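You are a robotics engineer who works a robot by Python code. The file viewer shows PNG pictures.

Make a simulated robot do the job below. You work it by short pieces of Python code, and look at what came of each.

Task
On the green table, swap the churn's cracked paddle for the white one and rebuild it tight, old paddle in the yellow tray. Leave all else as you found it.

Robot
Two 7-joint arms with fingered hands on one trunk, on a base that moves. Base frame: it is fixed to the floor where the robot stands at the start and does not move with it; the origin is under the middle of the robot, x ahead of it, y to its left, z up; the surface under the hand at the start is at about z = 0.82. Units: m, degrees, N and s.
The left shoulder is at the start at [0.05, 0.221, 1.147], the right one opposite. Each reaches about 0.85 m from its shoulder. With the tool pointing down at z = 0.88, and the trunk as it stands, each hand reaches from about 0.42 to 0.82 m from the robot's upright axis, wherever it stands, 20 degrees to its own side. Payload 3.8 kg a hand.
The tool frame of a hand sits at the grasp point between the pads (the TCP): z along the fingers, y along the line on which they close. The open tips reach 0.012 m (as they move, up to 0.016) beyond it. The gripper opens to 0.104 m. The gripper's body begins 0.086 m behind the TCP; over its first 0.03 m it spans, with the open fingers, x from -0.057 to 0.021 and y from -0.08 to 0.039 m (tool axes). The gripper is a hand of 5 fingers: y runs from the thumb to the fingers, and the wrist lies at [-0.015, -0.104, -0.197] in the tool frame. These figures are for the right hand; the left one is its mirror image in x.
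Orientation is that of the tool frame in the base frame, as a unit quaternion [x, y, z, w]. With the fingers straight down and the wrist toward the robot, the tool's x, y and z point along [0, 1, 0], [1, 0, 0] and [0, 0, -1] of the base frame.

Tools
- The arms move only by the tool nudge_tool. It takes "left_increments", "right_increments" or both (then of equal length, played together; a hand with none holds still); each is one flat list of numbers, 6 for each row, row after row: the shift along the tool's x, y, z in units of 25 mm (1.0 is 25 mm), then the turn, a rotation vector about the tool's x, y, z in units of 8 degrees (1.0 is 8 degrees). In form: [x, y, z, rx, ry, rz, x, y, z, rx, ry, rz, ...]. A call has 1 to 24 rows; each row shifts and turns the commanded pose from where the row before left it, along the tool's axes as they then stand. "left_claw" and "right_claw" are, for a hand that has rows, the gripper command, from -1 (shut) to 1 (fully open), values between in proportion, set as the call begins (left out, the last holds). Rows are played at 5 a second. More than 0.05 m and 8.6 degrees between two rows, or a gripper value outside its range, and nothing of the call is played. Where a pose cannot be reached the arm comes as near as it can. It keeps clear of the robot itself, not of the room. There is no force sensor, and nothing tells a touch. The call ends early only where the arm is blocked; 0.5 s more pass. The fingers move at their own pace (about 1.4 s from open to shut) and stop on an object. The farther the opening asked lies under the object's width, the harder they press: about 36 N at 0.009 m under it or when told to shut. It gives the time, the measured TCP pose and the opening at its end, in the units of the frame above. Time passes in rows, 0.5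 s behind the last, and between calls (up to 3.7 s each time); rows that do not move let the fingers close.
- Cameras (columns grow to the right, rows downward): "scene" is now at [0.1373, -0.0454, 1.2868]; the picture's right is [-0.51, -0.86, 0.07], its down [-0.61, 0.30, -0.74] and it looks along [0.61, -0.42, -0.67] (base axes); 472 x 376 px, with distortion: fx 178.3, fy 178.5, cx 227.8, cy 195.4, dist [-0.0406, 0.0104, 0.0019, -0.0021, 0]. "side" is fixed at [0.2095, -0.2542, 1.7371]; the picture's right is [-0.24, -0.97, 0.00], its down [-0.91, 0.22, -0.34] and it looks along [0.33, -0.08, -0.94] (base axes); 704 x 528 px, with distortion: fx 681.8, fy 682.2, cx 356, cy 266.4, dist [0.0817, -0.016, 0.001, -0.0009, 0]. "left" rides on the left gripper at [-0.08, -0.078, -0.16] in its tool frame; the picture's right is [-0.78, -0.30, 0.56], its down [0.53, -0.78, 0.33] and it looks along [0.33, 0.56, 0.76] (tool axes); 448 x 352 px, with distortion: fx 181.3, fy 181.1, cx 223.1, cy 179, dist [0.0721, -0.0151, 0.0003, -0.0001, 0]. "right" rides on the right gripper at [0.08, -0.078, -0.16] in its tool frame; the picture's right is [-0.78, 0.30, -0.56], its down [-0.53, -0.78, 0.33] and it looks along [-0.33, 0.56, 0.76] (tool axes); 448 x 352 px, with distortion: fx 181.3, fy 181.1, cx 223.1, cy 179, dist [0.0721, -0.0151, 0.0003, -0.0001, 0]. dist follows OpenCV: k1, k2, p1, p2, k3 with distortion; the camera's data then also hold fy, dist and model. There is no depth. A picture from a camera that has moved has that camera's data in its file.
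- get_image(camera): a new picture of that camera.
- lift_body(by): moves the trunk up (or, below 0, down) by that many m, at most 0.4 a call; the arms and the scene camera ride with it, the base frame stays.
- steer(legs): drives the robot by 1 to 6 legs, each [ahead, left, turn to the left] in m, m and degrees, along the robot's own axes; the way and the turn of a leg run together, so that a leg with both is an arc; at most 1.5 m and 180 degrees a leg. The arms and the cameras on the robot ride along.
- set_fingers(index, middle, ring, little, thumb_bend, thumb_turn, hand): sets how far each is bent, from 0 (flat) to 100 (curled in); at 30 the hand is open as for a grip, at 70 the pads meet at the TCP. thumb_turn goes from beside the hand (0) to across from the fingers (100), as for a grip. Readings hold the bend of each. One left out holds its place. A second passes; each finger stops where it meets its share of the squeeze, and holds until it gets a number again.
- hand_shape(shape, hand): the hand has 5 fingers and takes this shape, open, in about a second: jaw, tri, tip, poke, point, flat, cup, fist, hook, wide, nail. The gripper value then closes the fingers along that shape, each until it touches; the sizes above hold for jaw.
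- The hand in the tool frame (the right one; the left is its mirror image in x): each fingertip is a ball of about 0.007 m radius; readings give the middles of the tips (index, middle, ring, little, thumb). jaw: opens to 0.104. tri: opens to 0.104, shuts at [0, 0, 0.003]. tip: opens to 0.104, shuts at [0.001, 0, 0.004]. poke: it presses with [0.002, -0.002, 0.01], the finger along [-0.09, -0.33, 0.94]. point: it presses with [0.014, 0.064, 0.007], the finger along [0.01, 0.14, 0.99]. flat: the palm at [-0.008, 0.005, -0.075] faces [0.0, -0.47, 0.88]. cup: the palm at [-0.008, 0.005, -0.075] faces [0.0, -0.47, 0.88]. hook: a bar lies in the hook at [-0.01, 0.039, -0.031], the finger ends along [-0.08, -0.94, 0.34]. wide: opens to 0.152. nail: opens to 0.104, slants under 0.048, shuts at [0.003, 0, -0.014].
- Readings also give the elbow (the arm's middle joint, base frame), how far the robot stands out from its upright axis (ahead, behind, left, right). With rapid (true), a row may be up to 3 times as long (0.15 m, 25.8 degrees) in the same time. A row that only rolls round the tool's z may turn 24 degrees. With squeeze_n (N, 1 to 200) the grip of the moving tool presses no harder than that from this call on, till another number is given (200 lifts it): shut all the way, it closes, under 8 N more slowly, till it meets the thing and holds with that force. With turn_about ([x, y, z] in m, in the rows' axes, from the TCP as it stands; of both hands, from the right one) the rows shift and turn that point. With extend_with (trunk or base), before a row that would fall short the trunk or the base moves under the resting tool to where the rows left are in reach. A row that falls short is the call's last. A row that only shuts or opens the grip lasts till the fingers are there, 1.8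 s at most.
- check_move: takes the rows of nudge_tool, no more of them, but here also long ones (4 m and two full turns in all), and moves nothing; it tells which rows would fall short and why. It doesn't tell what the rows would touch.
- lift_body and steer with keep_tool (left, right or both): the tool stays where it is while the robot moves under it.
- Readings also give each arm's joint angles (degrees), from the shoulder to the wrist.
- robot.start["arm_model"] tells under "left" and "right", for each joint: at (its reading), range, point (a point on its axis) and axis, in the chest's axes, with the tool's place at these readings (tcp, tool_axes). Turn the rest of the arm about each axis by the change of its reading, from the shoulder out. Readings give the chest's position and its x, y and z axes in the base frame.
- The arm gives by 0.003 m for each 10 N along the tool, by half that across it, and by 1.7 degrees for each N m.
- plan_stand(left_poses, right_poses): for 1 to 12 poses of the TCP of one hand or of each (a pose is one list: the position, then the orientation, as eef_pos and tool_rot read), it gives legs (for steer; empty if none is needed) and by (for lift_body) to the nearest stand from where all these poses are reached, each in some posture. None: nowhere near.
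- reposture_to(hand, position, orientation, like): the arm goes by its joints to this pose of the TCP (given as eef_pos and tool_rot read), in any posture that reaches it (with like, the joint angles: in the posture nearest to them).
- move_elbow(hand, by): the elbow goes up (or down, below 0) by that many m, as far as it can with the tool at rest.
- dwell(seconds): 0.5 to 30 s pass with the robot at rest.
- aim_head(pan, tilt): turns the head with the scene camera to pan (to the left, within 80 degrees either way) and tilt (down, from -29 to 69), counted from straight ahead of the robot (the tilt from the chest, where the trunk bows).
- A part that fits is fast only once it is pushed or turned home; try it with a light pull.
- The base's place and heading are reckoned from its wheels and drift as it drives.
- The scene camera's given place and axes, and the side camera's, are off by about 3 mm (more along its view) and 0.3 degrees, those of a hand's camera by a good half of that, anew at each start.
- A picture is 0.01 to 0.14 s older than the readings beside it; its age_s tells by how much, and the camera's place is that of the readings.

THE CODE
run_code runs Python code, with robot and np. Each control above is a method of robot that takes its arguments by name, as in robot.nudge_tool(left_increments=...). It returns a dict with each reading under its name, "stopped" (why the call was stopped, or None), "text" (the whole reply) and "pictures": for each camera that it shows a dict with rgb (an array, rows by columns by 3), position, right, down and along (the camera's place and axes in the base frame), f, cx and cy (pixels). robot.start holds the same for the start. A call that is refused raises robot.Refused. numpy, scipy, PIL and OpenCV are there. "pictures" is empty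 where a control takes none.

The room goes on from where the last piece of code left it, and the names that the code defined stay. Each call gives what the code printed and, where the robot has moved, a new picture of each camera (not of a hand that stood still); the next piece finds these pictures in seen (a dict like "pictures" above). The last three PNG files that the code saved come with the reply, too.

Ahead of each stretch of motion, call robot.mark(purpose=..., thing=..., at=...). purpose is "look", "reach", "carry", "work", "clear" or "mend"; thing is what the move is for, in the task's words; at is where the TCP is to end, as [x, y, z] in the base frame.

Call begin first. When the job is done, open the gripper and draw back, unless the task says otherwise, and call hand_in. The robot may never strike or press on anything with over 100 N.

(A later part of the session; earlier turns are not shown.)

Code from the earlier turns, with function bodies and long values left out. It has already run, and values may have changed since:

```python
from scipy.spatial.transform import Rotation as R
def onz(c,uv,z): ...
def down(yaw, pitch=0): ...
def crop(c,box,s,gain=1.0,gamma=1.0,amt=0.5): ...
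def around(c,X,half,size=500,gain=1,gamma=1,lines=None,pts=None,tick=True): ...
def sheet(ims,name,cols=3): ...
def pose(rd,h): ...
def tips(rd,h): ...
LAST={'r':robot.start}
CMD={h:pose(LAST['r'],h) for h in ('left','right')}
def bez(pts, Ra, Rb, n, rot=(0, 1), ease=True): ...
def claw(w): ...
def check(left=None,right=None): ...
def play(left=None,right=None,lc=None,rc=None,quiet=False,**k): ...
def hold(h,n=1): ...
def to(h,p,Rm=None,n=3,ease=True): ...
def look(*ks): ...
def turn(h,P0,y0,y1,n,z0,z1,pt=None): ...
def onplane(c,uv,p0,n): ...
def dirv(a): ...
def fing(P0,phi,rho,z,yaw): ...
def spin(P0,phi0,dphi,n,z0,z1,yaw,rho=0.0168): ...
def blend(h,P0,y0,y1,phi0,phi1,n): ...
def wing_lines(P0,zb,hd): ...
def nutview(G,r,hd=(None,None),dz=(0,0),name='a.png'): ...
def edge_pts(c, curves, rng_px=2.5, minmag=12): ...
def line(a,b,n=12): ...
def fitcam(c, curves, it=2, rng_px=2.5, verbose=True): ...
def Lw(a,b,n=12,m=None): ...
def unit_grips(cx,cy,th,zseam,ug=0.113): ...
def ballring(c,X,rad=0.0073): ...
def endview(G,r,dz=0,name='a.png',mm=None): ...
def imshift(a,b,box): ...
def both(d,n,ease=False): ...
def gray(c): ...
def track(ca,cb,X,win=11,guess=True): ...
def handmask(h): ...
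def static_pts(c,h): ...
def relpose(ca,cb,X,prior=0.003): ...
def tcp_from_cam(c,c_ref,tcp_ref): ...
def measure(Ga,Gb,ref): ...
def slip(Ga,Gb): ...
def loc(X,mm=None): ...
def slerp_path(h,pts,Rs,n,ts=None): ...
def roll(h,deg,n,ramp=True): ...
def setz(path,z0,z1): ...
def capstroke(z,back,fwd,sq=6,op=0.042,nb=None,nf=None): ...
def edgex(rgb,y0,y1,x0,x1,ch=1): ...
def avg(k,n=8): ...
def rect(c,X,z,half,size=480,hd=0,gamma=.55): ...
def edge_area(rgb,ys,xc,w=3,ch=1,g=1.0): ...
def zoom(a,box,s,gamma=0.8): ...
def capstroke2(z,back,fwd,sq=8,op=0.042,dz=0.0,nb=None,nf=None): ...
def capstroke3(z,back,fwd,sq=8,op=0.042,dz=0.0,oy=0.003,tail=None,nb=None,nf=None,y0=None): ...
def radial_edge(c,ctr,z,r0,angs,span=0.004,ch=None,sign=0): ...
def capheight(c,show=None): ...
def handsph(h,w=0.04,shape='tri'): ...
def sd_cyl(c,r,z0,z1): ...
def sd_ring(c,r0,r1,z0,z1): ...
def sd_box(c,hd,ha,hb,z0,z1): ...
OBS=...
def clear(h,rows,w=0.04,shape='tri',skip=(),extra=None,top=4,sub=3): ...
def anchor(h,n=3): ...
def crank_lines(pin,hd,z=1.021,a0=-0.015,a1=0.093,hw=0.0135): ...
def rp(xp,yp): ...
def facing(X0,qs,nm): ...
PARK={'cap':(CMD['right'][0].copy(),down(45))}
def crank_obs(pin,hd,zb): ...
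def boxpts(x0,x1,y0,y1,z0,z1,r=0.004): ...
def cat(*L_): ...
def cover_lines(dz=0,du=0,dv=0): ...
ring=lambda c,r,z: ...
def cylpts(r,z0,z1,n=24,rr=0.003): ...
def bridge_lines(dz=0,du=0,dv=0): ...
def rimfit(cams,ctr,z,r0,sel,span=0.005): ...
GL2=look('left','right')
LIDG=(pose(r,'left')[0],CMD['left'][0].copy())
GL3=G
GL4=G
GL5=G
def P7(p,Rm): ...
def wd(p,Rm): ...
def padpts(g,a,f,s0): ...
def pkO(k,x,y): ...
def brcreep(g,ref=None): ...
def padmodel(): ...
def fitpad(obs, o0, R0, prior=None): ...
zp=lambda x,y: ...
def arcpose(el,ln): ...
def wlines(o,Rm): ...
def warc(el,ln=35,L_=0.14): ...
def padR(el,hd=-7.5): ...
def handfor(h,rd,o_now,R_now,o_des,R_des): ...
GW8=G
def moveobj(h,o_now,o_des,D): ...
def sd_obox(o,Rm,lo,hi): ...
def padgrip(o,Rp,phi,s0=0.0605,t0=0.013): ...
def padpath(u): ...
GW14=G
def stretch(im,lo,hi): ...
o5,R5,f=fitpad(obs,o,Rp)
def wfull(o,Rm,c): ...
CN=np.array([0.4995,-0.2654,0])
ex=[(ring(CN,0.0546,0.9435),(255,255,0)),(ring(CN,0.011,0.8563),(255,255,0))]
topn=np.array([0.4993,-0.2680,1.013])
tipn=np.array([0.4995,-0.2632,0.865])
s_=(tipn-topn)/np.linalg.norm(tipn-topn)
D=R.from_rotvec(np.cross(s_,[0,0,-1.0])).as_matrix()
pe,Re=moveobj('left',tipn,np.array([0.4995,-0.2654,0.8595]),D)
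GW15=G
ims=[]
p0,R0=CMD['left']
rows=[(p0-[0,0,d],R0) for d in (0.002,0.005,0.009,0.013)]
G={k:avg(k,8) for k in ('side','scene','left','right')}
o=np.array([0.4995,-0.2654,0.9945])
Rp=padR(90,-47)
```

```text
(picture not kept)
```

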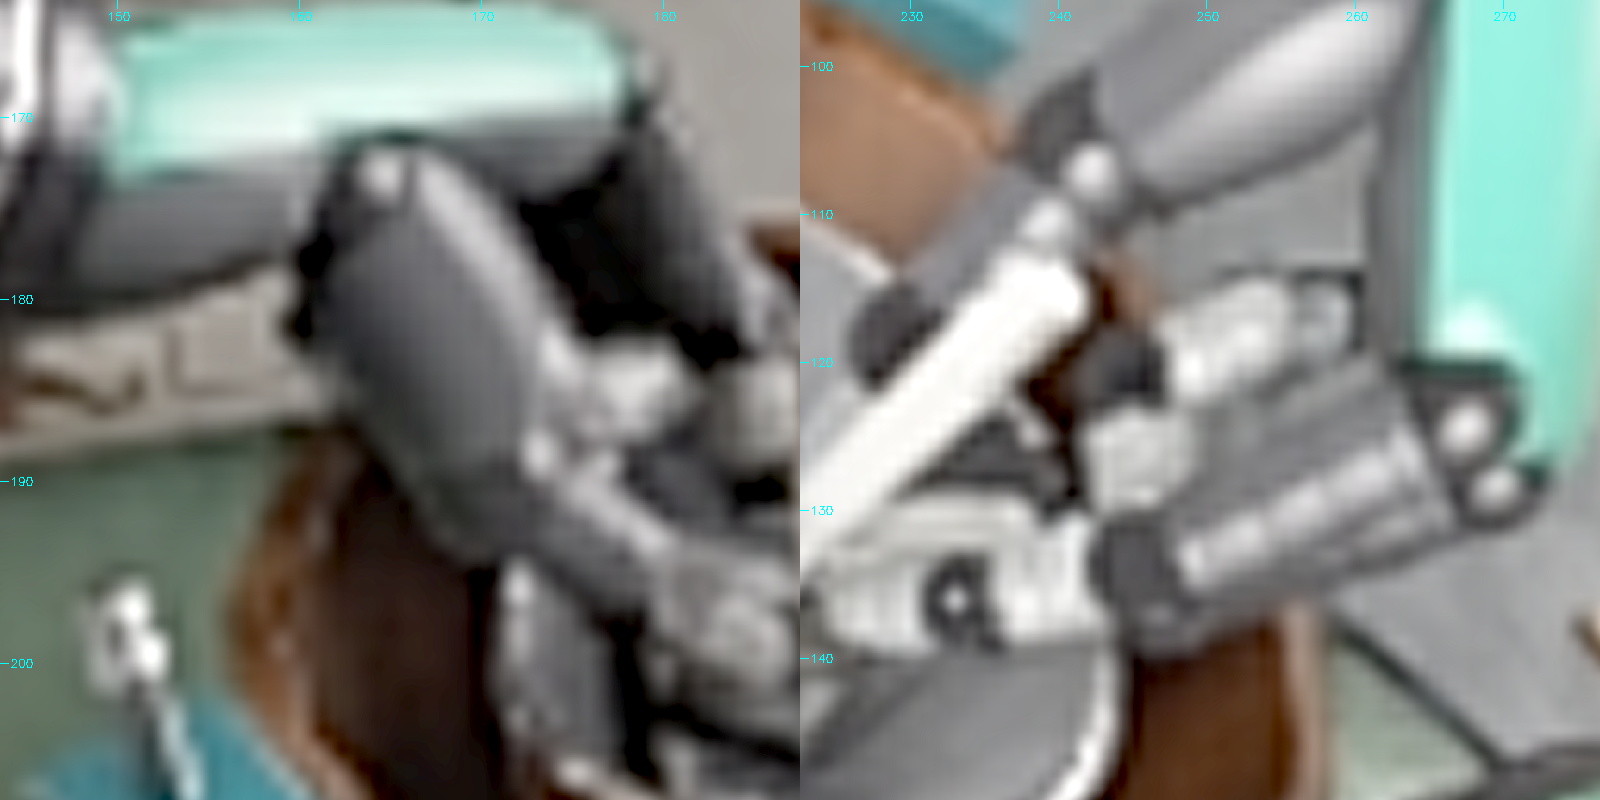

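```python
p0,R0=CMD['left']
r=play([(p0-[0,0,d],R0) for d in (0.002,0.004)])
robot.mark(purpose='clear',thing='white paddle',at=(CMD['left'][0]+[0,0,0.077]).round(4).tolist())
r=play(hold('left'),lc=claw(0.019))
G={k:avg(k,4) for k in ('side','scene','left','right')}; GW17=G
o=np.array([0.4995,-0.2654,0.9865]); Rp=padR(90,-48)
sheet([around(G[k],o+Rp[:,0]*0.04,0.06,800,gamma=.65,lines=wfull(o,Rp,G[k])+ex) for k in ('side','left','scene','right')],'b.png',2)
```

```text
t 321.5 stopped None
  left cmd [ 0.5121 -0.254   0.9327] err mm [-1.5 -0.7 -0.5] deg [ 0.2 -0.1 -0. ] open 0.0047 q [76, 13, -69, 77, 84, -56, 19] tips [-0.0019, 0.0095, 0.0031] [-0.0008, -0.0111, 0.0029]
t 323.0 stopped None
  left cmd [ 0.5121 -0.254   0.9327] err mm [-2.4 -1.5 -0.5] deg [ 0.3 -0.3 -0. ] open 0.0192 q [76, 13, -69, 77, 83, -56, 19] tips [0.0003, 0.0168, 0.0037] [-0.0007, -0.0176, 0.0038]
at 323 s; pictures: scene, left, side, b.png
```

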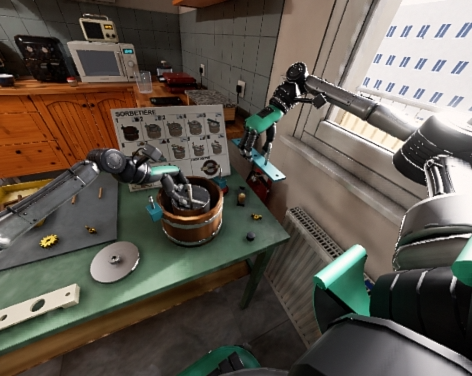

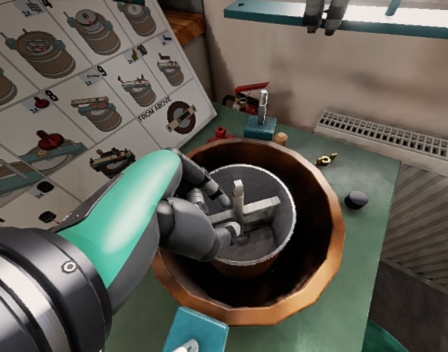

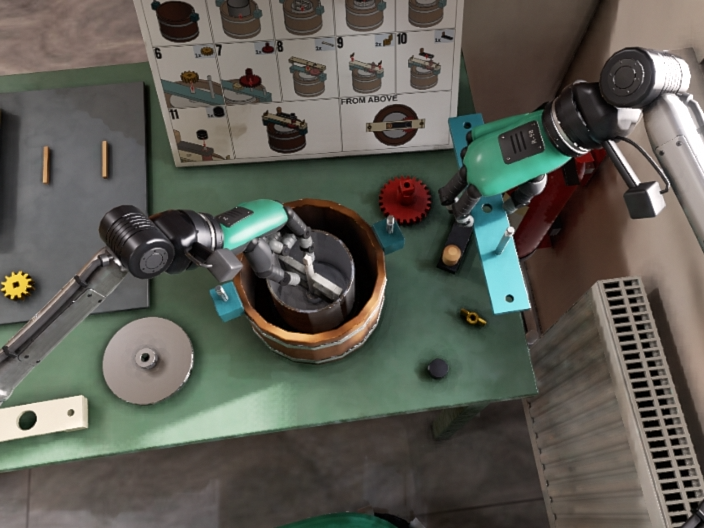

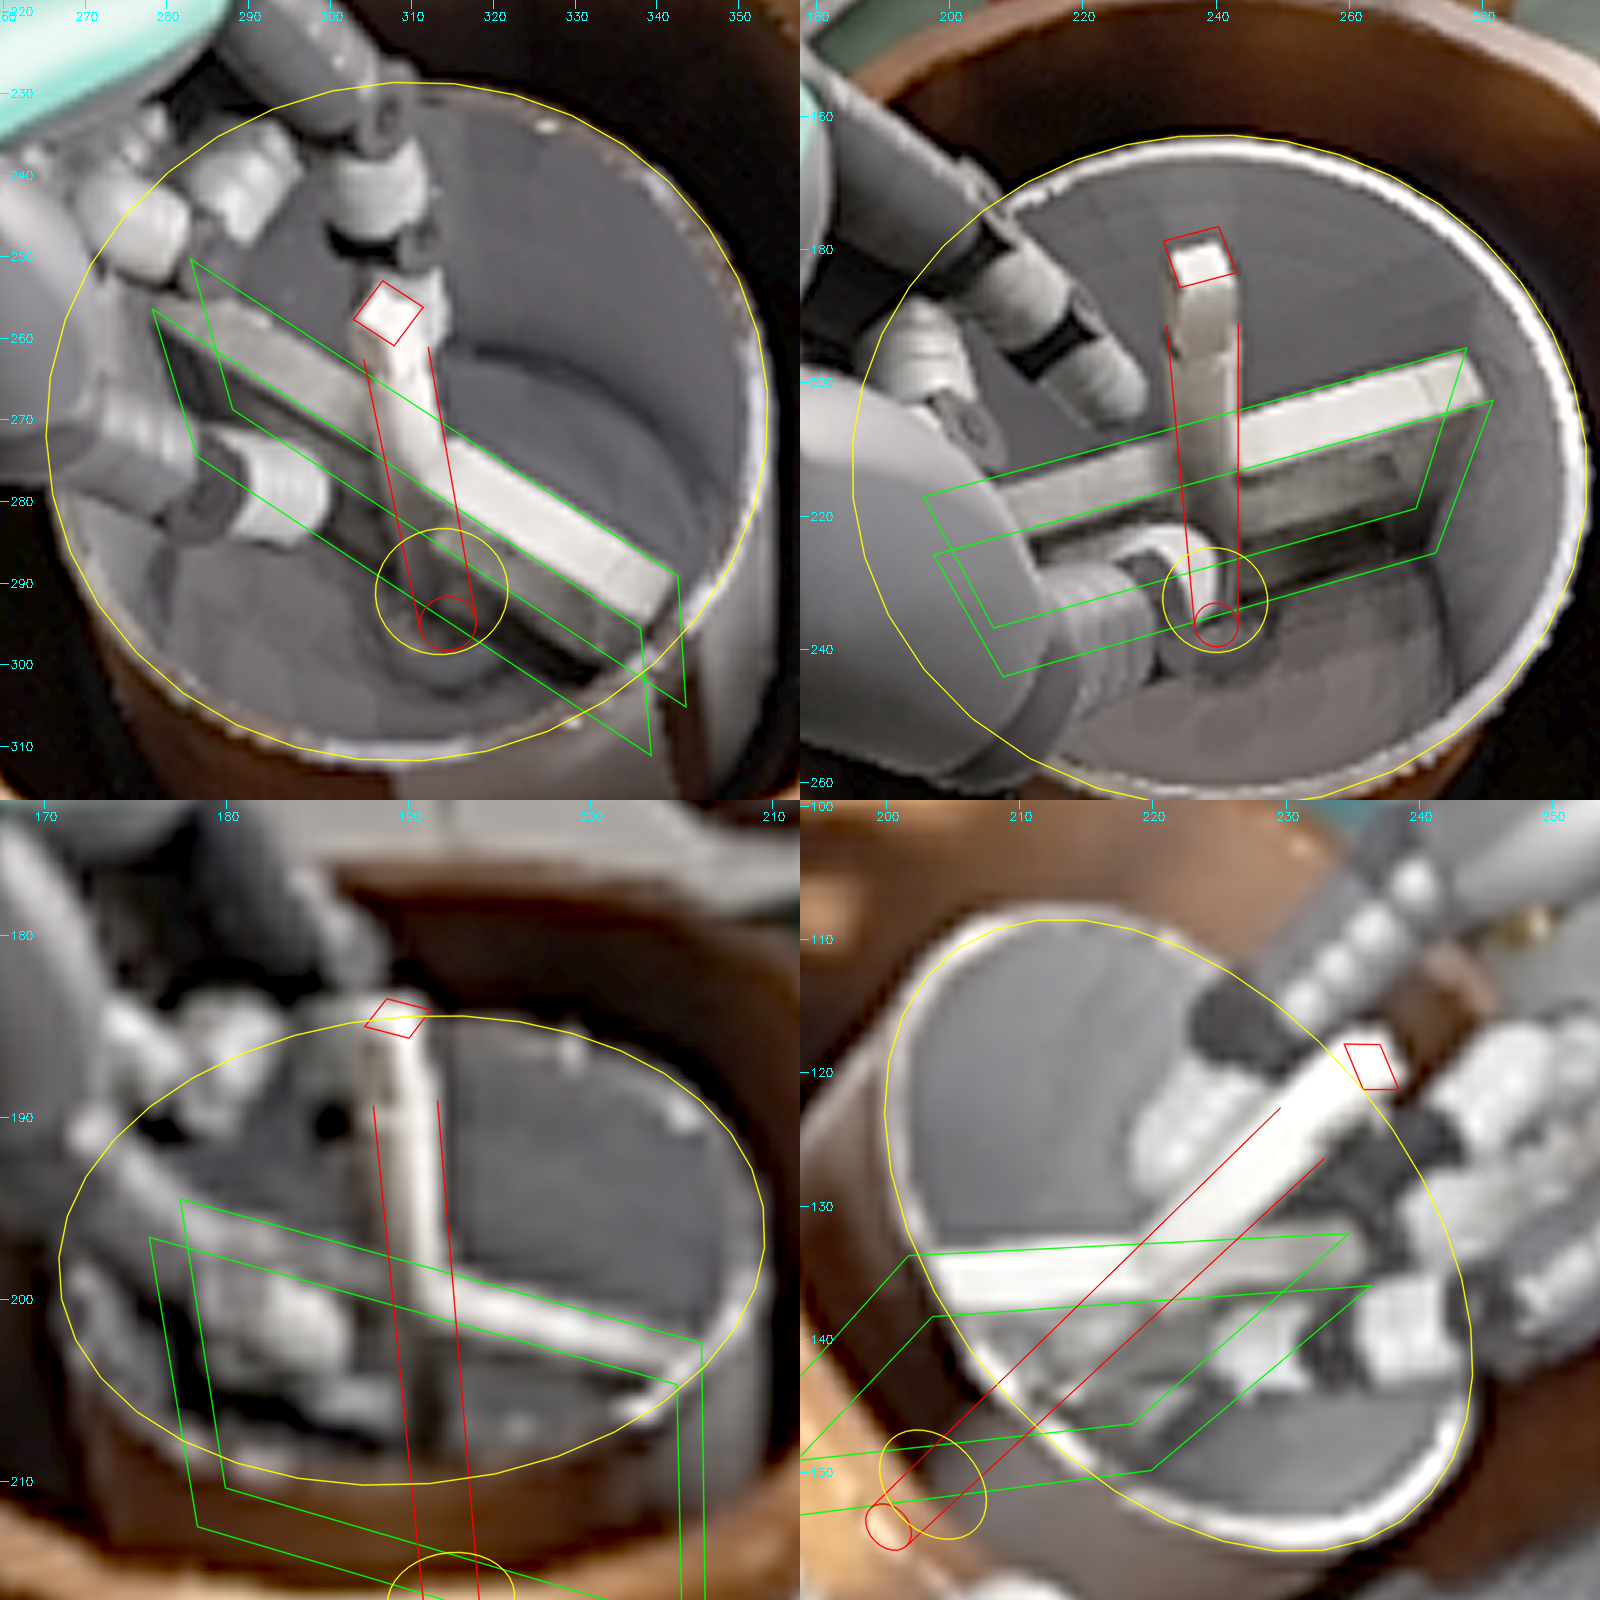

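```python
r=robot.lift_body(by=0.077,keep_tool='right'); LAST['r']=r
print(r['text'])
print(pose(r,'left')[0]-CMD['left'][0]); 
CMD['left']=pose(r,'left')
G={k:avg(k,6) for k in ('side','scene','left','right')}; GW18=G
sheet([around(G[k],o+Rp[:,0]*0.04,0.06,800,gamma=.65,lines=wfull(o,Rp,G[k])+ex) for k in ('side','left','scene','right')],'b.png',2)
for nm,b in dict(lugL=(205,275,250,325),lugR=(372,212,408,255),tubfront=(260,335,380,370),canfront=(275,300,345,335)).items(): print(nm,imshift(GW8['side']['rgb'],G['side']['rgb'],b))
print(brcreep(G))
```

```text
time_s: 324.9
left_eef_pos: [0.5106, -0.2549, 1.0078]
left_tool_rot: [0.892, 0.366, -0.245, 0.102]
left_opening: 0.0192
left_shape: tip
left_bend: [62.0, 93.0, 95.0, 96.0, 62.0, 100.0]
left_fingertips: [[0.0003, 0.0168, 0.0037], [0.0078, -0.0039, -0.0465], [0.0246, -0.0073, -0.0558], [0.0361, -0.0078, -0.0622], [-0.0007, -0.0176, 0.0038]]
left_joint angles: [60.2, 2.6, -48.3, 69.7, 67.9, -68.6, 10.5]
left_elbow: [0.2809, 0.116, 1.0884]
right_eef_pos: [0.4883, -0.473, 1.0334]
right_tool_rot: [0.043, 0.999, 0.001, 0.0]
right_opening: 0.0311
right_shape: tri
right_bend: [57.0, 57.0, 100.0, 100.0, 56.0, 100.0]
right_fingertips: [[0.0096, 0.0225, 0.004], [-0.0091, 0.0229, 0.0043], [-0.0258, -0.0038, -0.0655], [-0.0368, -0.0064, -0.0709], [0.0, -0.0265, 0.0041]]
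right_joint angles: [108.4, 66.9, -111.2, 72.8, 134.9, -80.0, -85.6]
right_elbow: [0.1659, -0.5771, 1.2593]
trunk travel left (down, up): [-0.305, 0.151]
robot x, y, heading: [-0.0005, -0.0966, 0.1]
stands out: [0.597, 0.316, 0.331, 0.536]
chest position: [-0.0128, -0.0977, 1.234]
chest axes: [[0.9981, 0.0016, -0.0617], [-0.0015, 1.0, 0.0007], [0.0617, -0.0006, 0.9981]]
head pan, tilt: [-30.8, 35.3]
[-0.00150309 -0.00094483  0.07514539]
lugL (array([0.07, 0.07], dtype=float32), 0.993)
lugR (array([0.02, 0.15], dtype=float32), 0.975)
tubfront (array([-0.02, -0.01], dtype=float32), 0.994)
canfront (array([0.29, 0.28], dtype=float32), 0.949)
[[-0.1899999976158142, 0.550000011920929], [-0.5199999809265137, 0.49000000953674316], [-0.6899999976158142, 0.4000000059604645], [-0.20000000298023224, 0.6000000238418579]]
at 325 s; pictures: scene, left, side, b.png
```

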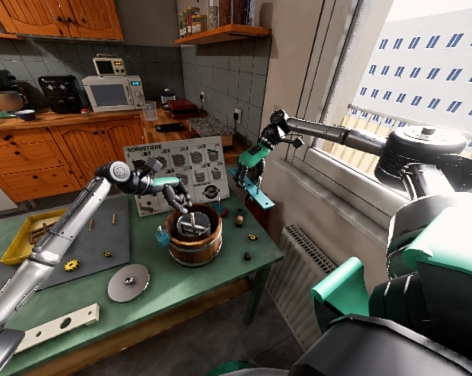

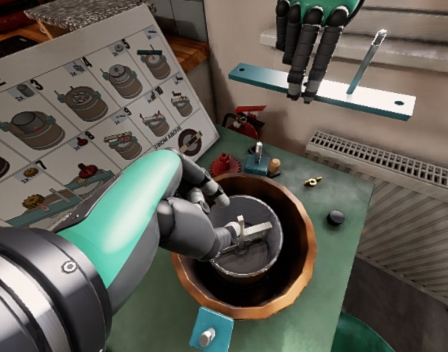

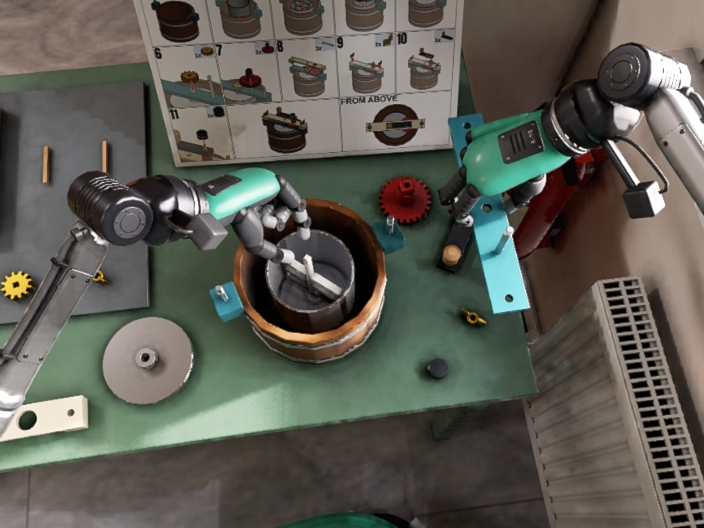

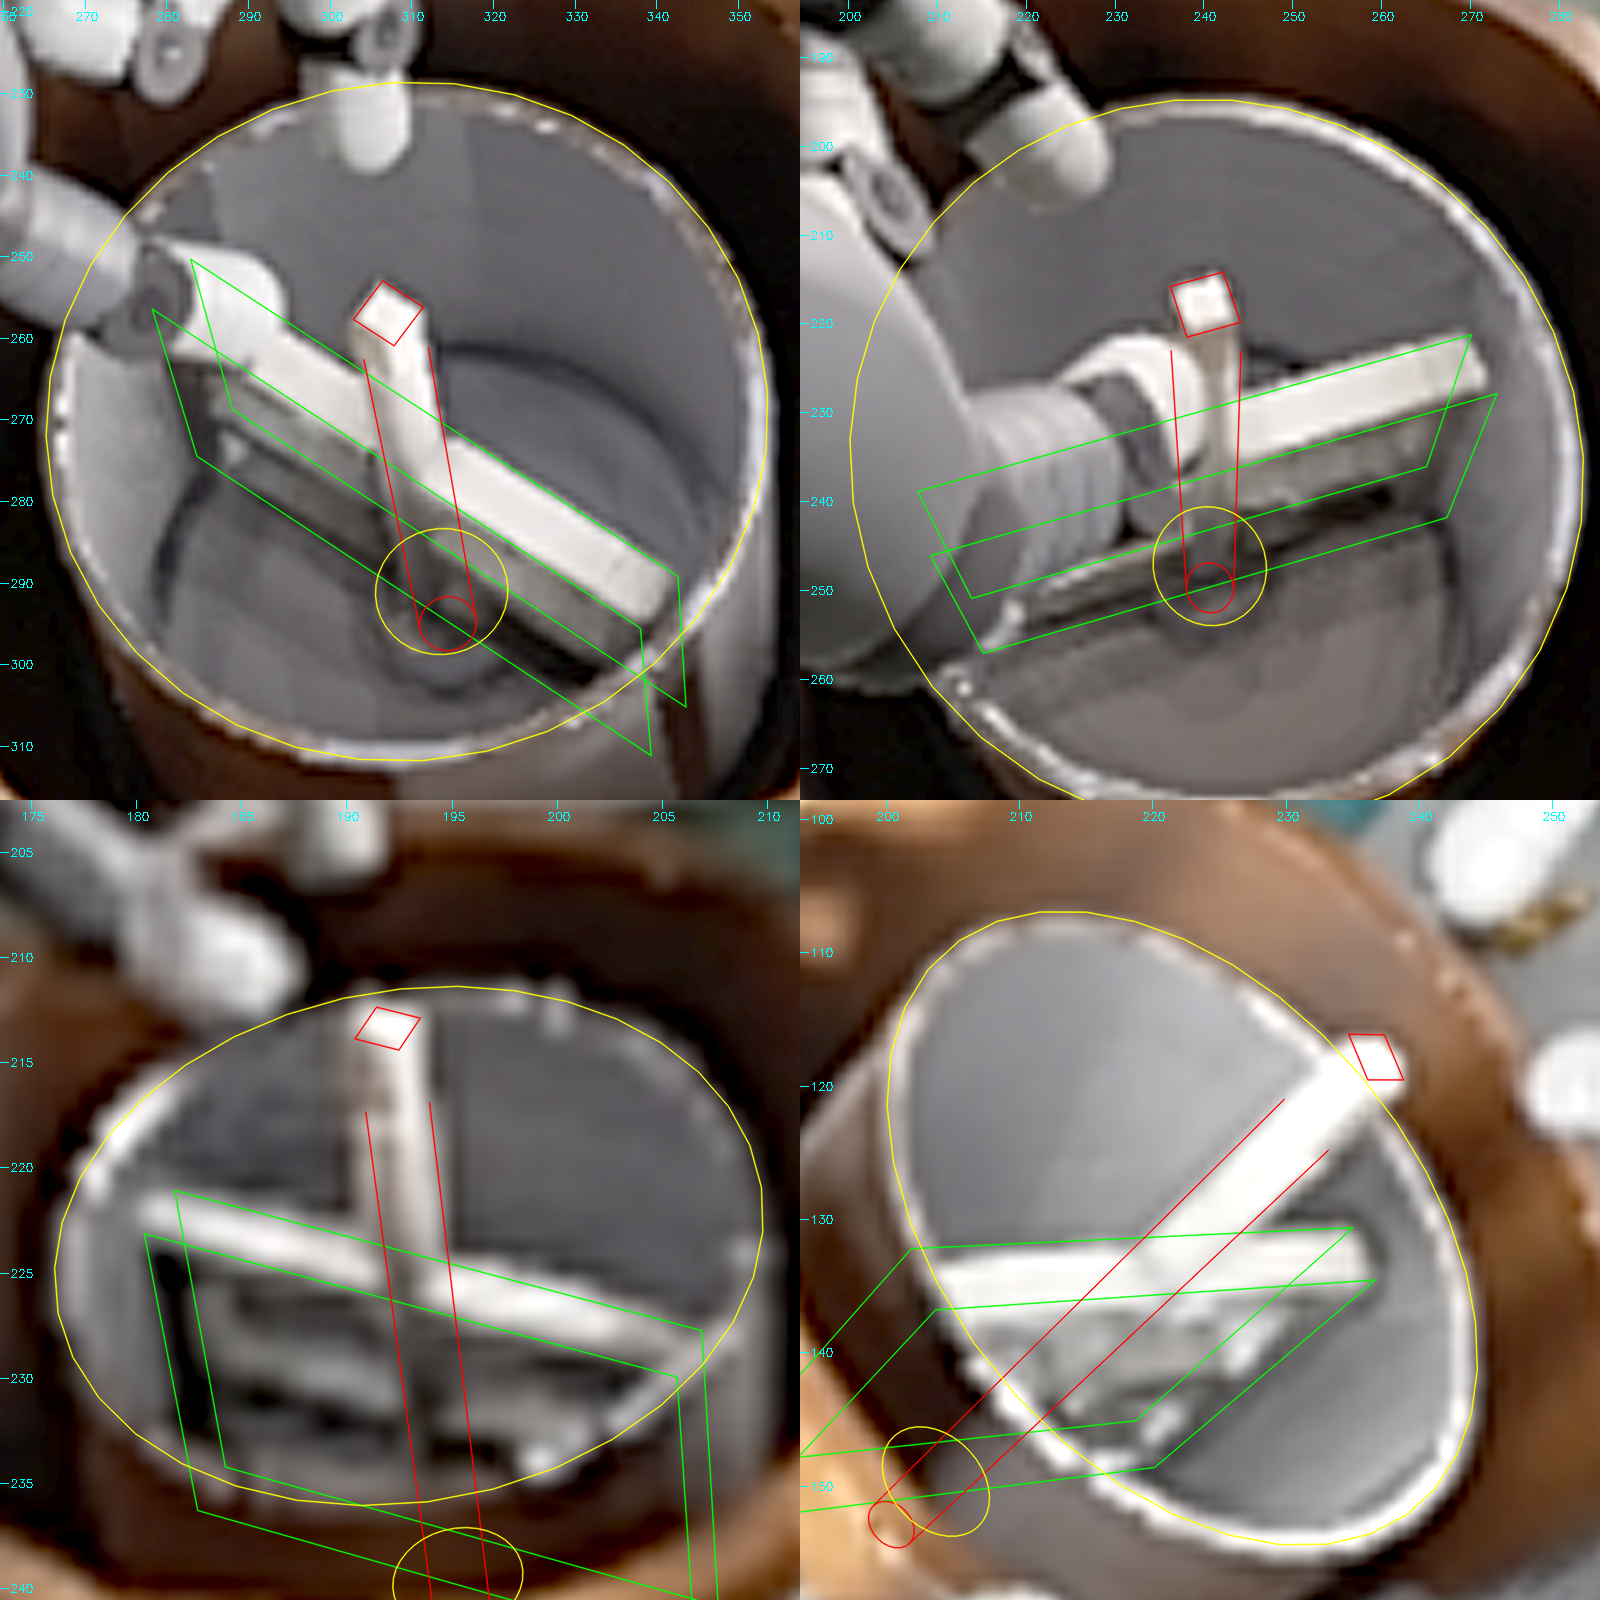

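```python
OBS['shaft']=sd_cyl((0.4995,-0.2654),0.0052,0.84,0.9865)
print({k:(np.round(v[0],4).tolist() if isinstance(v,tuple) else v) for k,v in PARK.items()})
print(LIDG)
clear('left',[CMD['left']]*2,0.104,'tri')
X=np.array([0.4995,-0.2654,0.975])
ims=[around(g_['side'],X,0.03,600,gamma=.8) for g_ in (GL5,G)]
LP=np.array([0.469,-0.029,0.8335])
x,e=rimfit([G['side']],LP,0.8335,0.0585,[range(0,360,10)],0.004); print(x,e)
ims+=[around(G['side'],LP,0.07,600,gamma=.8,lines=[ring(LP,0.0585,0.8335),ring(LP,0.013,0.8435),ring(LP,0.0057,0.8435)])]
ims+=[around(g_['left'],np.array([0.5,-0.2654,0.97]),0.07,600,gamma=.7) for g_ in (GL2,GL3,GL4)]
sheet(ims,'a.png',3)
```

```text
{'cap': [0.3614, -0.4042, 0.8355], 'crank': [0.5385, -0.4855, 0.8336], 'cover': [0.4329, 0.1791, 0.843], 'gear': [0.6154, -0.4268, 0.8546], 'pinion': [0.6135, 0.1253, 0.8447], 'lid': [0.469, -0.0285, 0.8434]}
(array([ 0.5015, -0.2645,  0.9585]), array([ 0.4997, -0.2652,  0.9577]))
left clear: [('studL', 35, 'thumb', 0.0), ('tub', 48, 'finger', 0.0), ('shaft', 50, 'thumb', 0.0), ('can', 50, 'finger', 0.0)]
[ 2.09050882e-01 -2.54294176e-01  1.73740994e+00  1.77461335e-06] 6.9997482686847095e-06
at 325 s; pictures: a.png
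```

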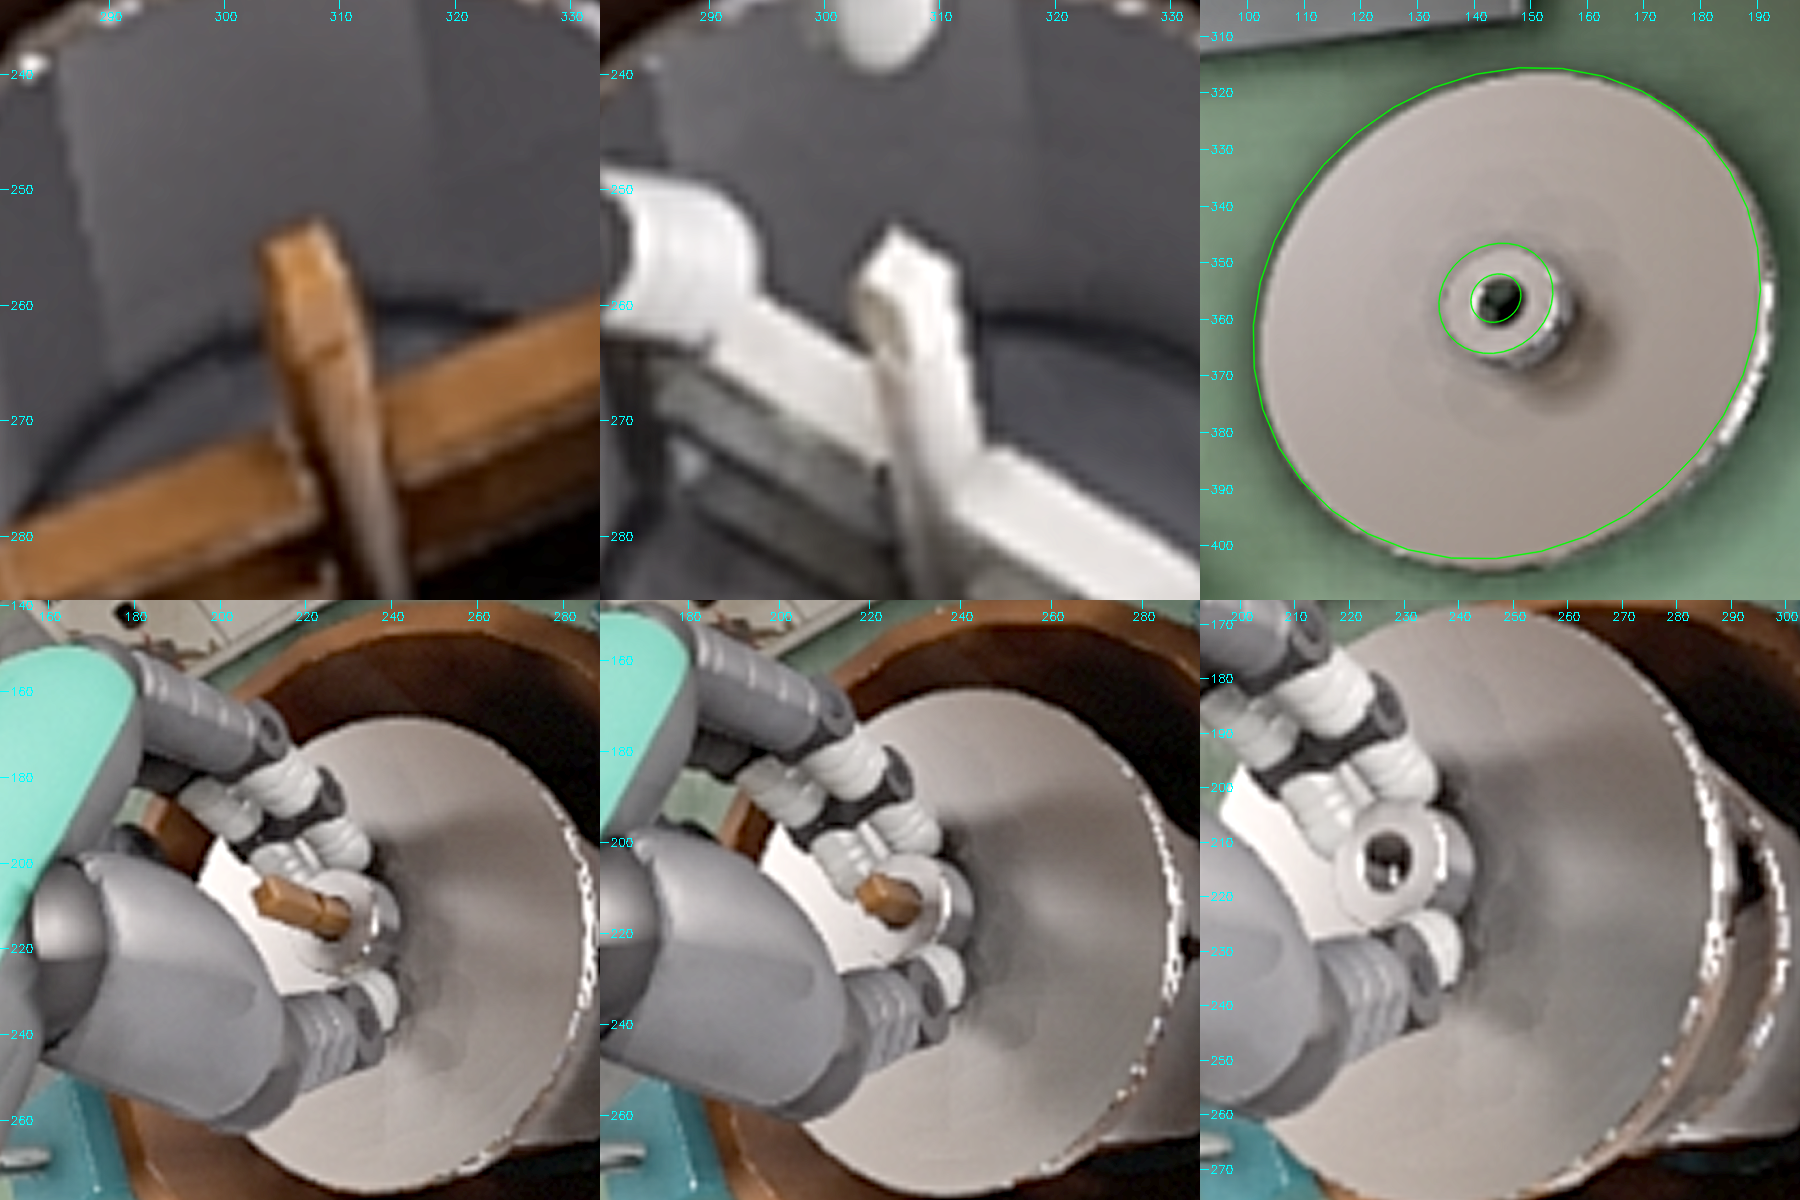

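```python
LP=onz(G['side'],(144.6,356.7),0.8435); print(LP)
RL=down(-50); tgt=np.array([LP[0],LP[1],0.8445])
p0,R0=CMD['left']
rows=bez([p0,[0.52,-0.20,1.08],[tgt[0],tgt[1],1.06],tgt+[0,0,0.022]],R0,RL,13,rot=(0,0.7))
check(rows); clear('left',[CMD['left']]+rows[:4],0.104,'tri'); clear('left',rows[2:]+[(tgt,RL)],0.05,'tri',top=6)
robot.mark(purpose='reach',thing='lid',at=tgt.round(4).tolist())
r=robot.hand_shape(shape='tri',hand='left'); LAST['r']=r
r=play(rows,lc=claw(0.046))
G={k:avg(k,4) for k in ('side','left')}; GM1=G
T=tips(r,'left')
sheet([around(G[k],LP,0.07,800,gamma=.8,lines=[ring(LP,0.0585,0.8335),ring(LP,0.013,0.8435),ring(LP,0.0057,0.8435)],pts=[T[0],T[1],T[4]]) for k in G],'a.png',2)
```

```text
[ 0.46802456 -0.02993013  0.8435    ]
{'left_increments': (13, np.float64(34.1), np.float64(3.4))}
every row is in reach
left fingertips at the last pose, as now bent (base frame): [[0.48, -0.043, 0.863], [0.473, -0.022, 0.914], [0.484, -0.009, 0.923], [0.492, -0.001, 0.929], [0.458, -0.018, 0.864]]
left clear: [('studL', 30, 'thumb', 2.7), ('tub', 48, 'finger', 0.0), ('shaft', 50, 'thumb', 0.0), ('can', 50, 'finger', 0.0)]
left clear: [('lidP', 2, 'finger', 11.0), ('bossP', 10, 'thumb', 11.0), ('studL', 31, 'finger', 4.0), ('mat', 42, 'finger', 11.0), ('coverP', 46, 'thumb', 11.0), ('lugL', 48, 'finger', 5.7)]
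t 328.9 stopped None
  left cmd [ 0.468  -0.0299  0.8665] err mm [ 0.7 -0.6 -0.1] deg [ 0.  -0.   0.2] open 0.0455 q [38, 39, -52, 105, 51, -59, -1] tips [-0.0077, 0.0302, 0.0046] [0.0, -0.0315, 0.003]
at 329 s; pictures: scene, left, side, a.png
```

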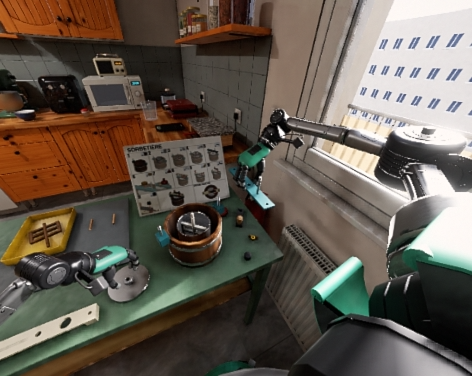

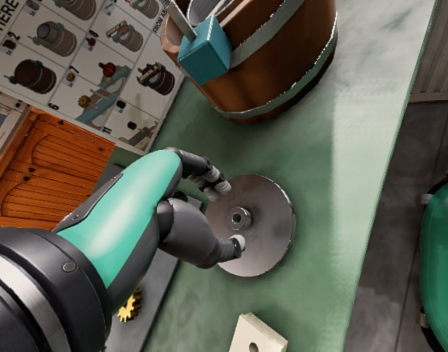

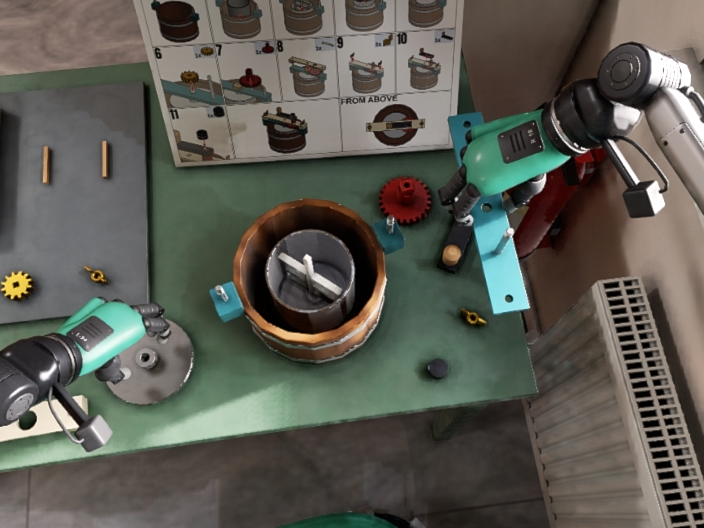

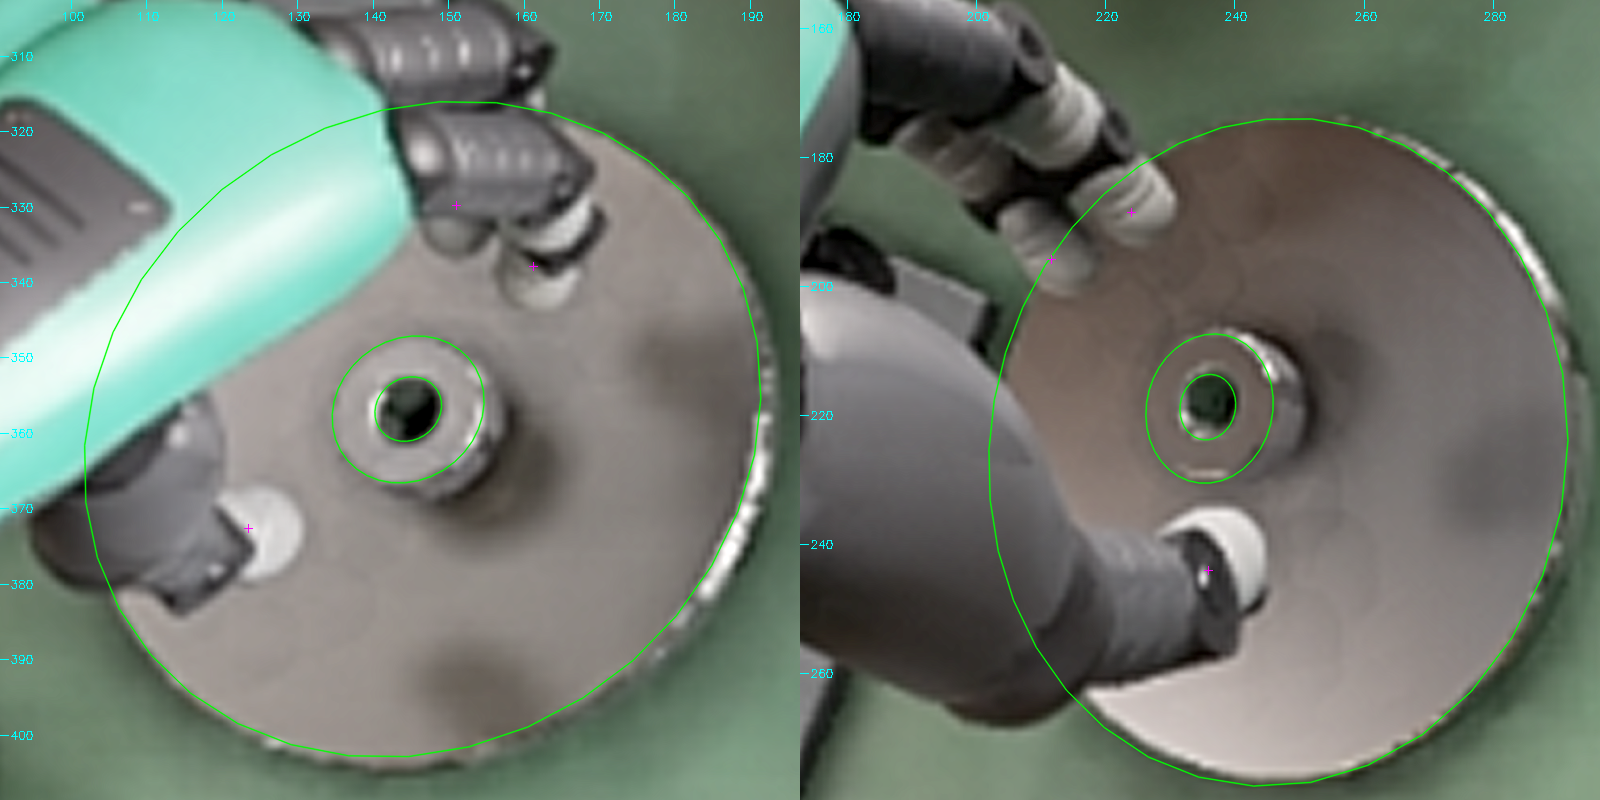

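```python
tgt=np.array([LP[0],LP[1]+0.0005,0.8438])
r=play(to('left',tgt,None,3))
r=play(hold('left'),lc=-1,squeeze_n=11)
r=play(hold('left'))
print(r['left_fingertips'])
G=look('side','left'); GM2=G
robot.mark(purpose='carry',thing='lid',at=[0.4995,-0.2654,1.02])
r=play([(tgt+[0,0,d],RL) for d in (0.004,0.012,0.025)])
G=look('side','left'); GM3=G
sheet([around(g_[k],LP+[0,0,dz],0.07,700,gamma=.8,lines=[ring(LP,0.0585,0.8335+dz),ring(LP,0.013,0.8435+dz),ring(LP,0.0057,0.8435+dz)]) for g_,dz in ((GM2,0),(GM3,0.025)) for k in G],'a.png',2)
```

```text
t 329.8 stopped None
  left cmd [ 0.468  -0.0294  0.8438] err mm [ 0.6 -0.6  0.7] deg [ 0.  -0.   0.1] open 0.0455 q [37, 39, -53, 103, 50, -56, -2] tips [-0.0077, 0.0302, 0.0046] [0.0, -0.0315, 0.003]
t 331.7 stopped None
  left cmd [ 0.468  -0.0294  0.8438] err mm [ 0.7 -0.1  0.6] deg [0.1 0.  0.2] open 0.0174 q [37, 39, -53, 103, 50, -57, -2] tips [-0.0086, 0.0151, 0.0033] [-0.0002, -0.0177, 0.0038]
t 332.2 stopped None
  left cmd [ 0.468  -0.0294  0.8438] err mm [ 0.8 -0.2  0.5] deg [ 0.  -0.   0.2] open 0.0175 q [37, 39, -53, 103, 50, -56, -2] tips [-0.0086, 0.0151, 0.0033] [-0.0002, -0.0177, 0.0038]
[[-0.0086, 0.0151, 0.0033], [0.0089, 0.0135, 0.0043], [0.0253, -0.0064, -0.0624], [0.0355, -0.0069, -0.0686], [-0.0002, -0.0177, 0.0038]]
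t 333.2 stopped None
  left cmd [ 0.468  -0.0294  0.8688] err mm [-0.3  0.4  0.5] deg [ 0.  -0.1  0.2] open 0.0175 q [38, 40, -52, 106, 51, -60, -1] tips [-0.0086, 0.0151, 0.0033] [-0.0013, -0.0181, 0.0027]
at 333 s; pictures: scene, left, side, a.png
```

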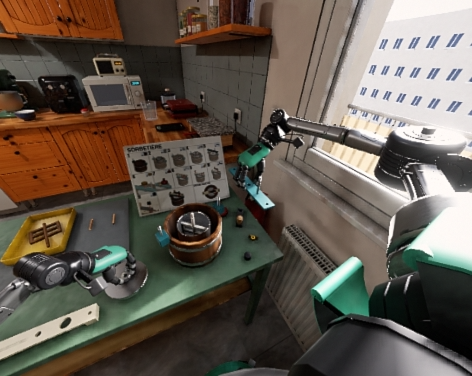

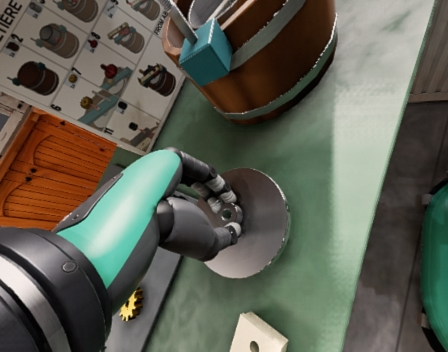

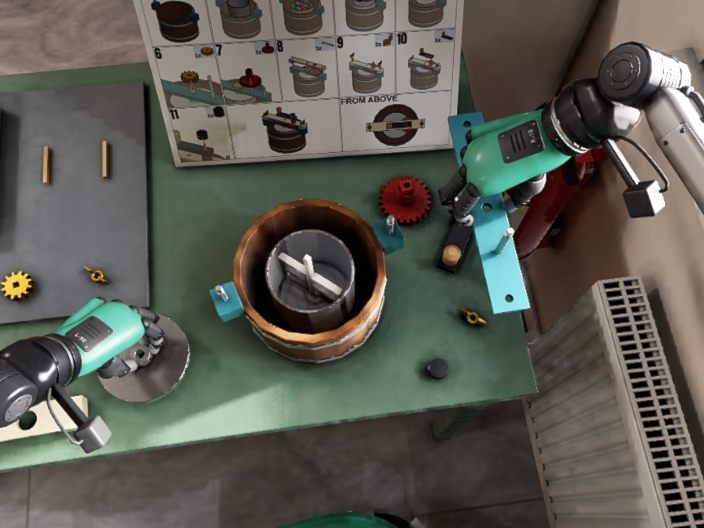

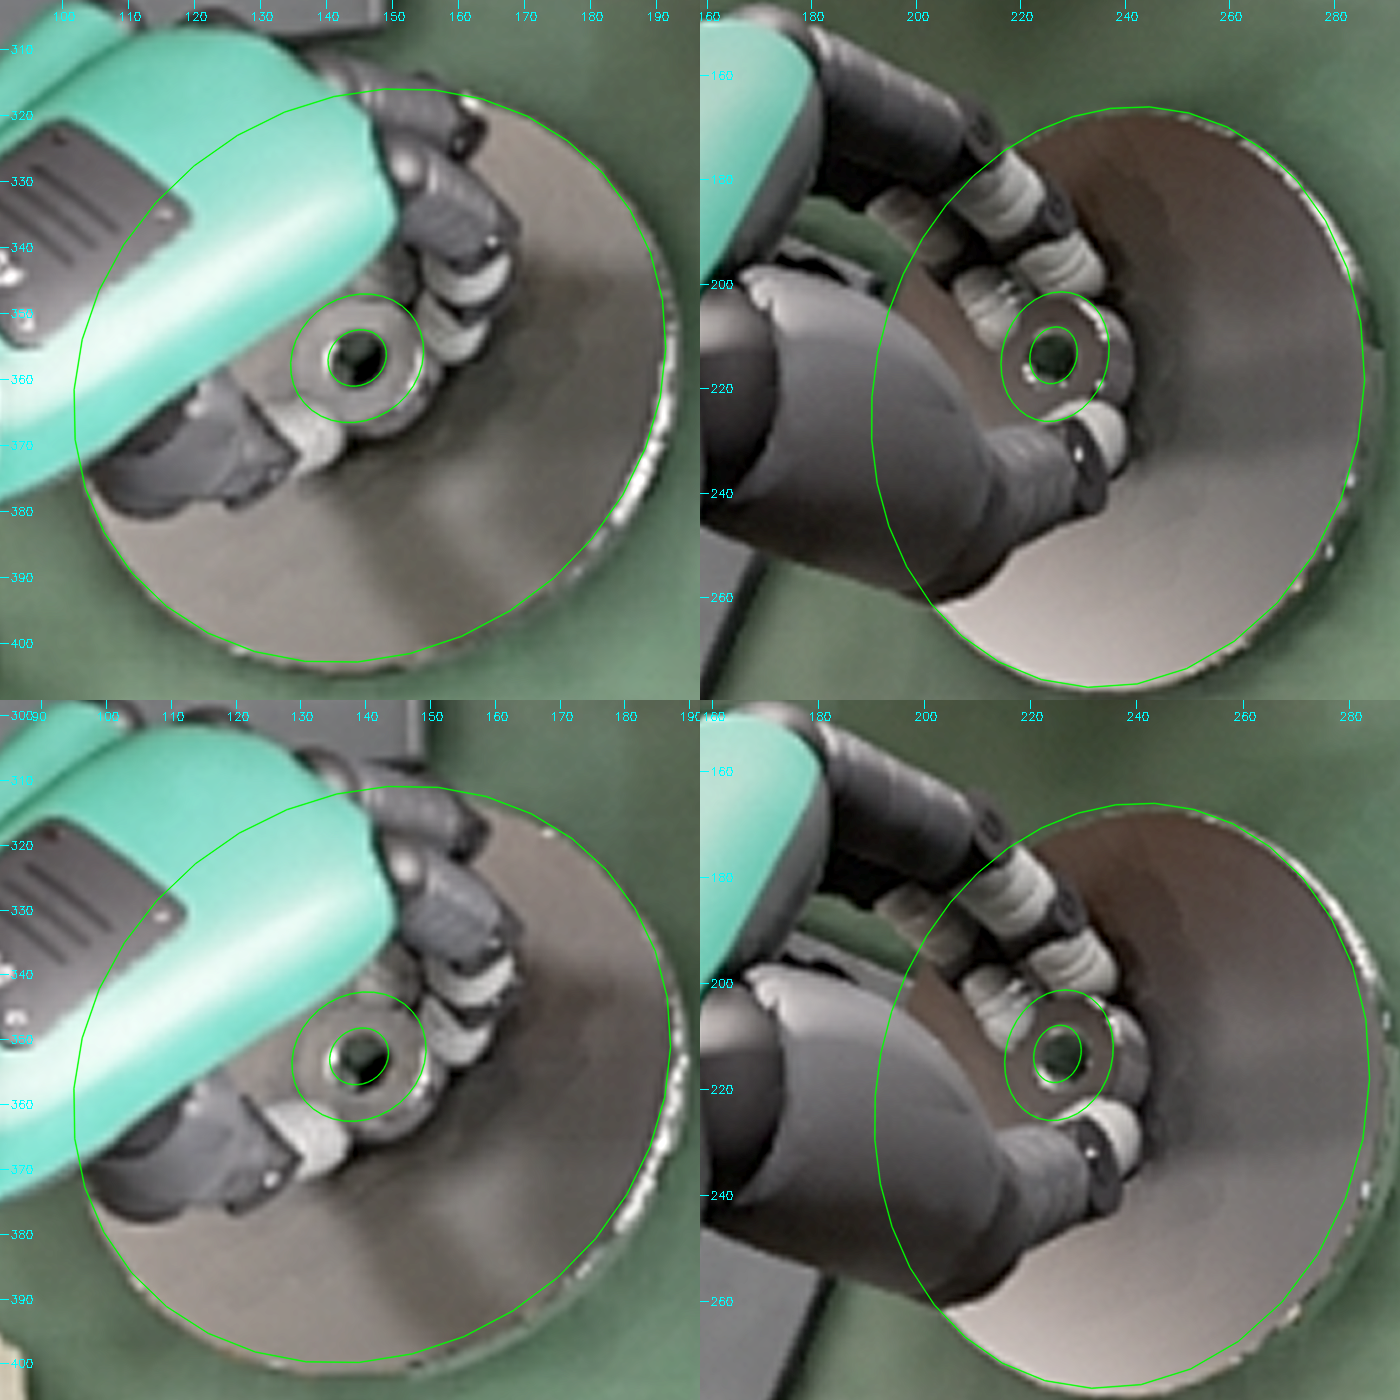

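```python
for k in ('lidP','bossP'): OBS.pop(k,None)
offL=CMD['left'][0]-(LP+[0,0,0.025])   # TCP minus the boss's top centre
SH=np.array([0.4995,-0.2654,0])
tg=SH+[0,0,1.005]+offL
p0=CMD['left'][0]
rows=bez([p0,p0+[0,0,0.16],[0.47,-0.07,1.10],[tg[0],tg[1],1.09],tg],RL,RL,15)
P_,r_=cylpts(0.0585,0.010,0.0235)
check(rows); clear('left',[CMD['left']]+rows[:-2],0.02,'tri',extra=(P_,r_),top=5)
r=play(rows)
G={k:avg(k,6) for k in ('side','scene','left','right')}; GM4=G
X=SH+[0,0,1.005]
Ls=[ring(SH,0.0585,0.995),ring(SH,0.013,1.005),ring(SH,0.0057,1.005),(ring(SH,0.0546,0.9435),(255,255,0))]
sheet([around(G[k],X-[0,0,0.02],0.08,900,gamma=.8,lines=Ls) for k in G],'a.png',2)
```

```text
{'left_increments': (15, np.float64(31.9), np.float64(0.0))}
every row is in reach
left fingertips at the last pose, as now bent (base frame): [[0.504, -0.282, 1.003], [0.516, -0.27, 1.003], [0.517, -0.245, 1.072], [0.525, -0.236, 1.077], [0.489, -0.252, 1.004]]
left clear: [('studL', 22, 'LOAD', 6.3), ('mat', 24, 'LOAD', 0.0), ('shaft', 26, 'LOAD', 13.0), ('coverP', 31, 'LOAD', 0.0), ('lugL', 39, 'LOAD', 4.7)]
t 336.6 stopped None
  left cmd [ 0.4995 -0.2649  1.0053] err mm [ 0.6  0.7 -0.1] deg [ 0.1 -0.1  0.2] open 0.0175 q [66, 1, -61, 80, 45, -74, 16] tips [-0.0086, 0.0151, 0.0033] [-0.0013, -0.0181, 0.0027]
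at 337 s; pictures: scene, left, side, a.png
```

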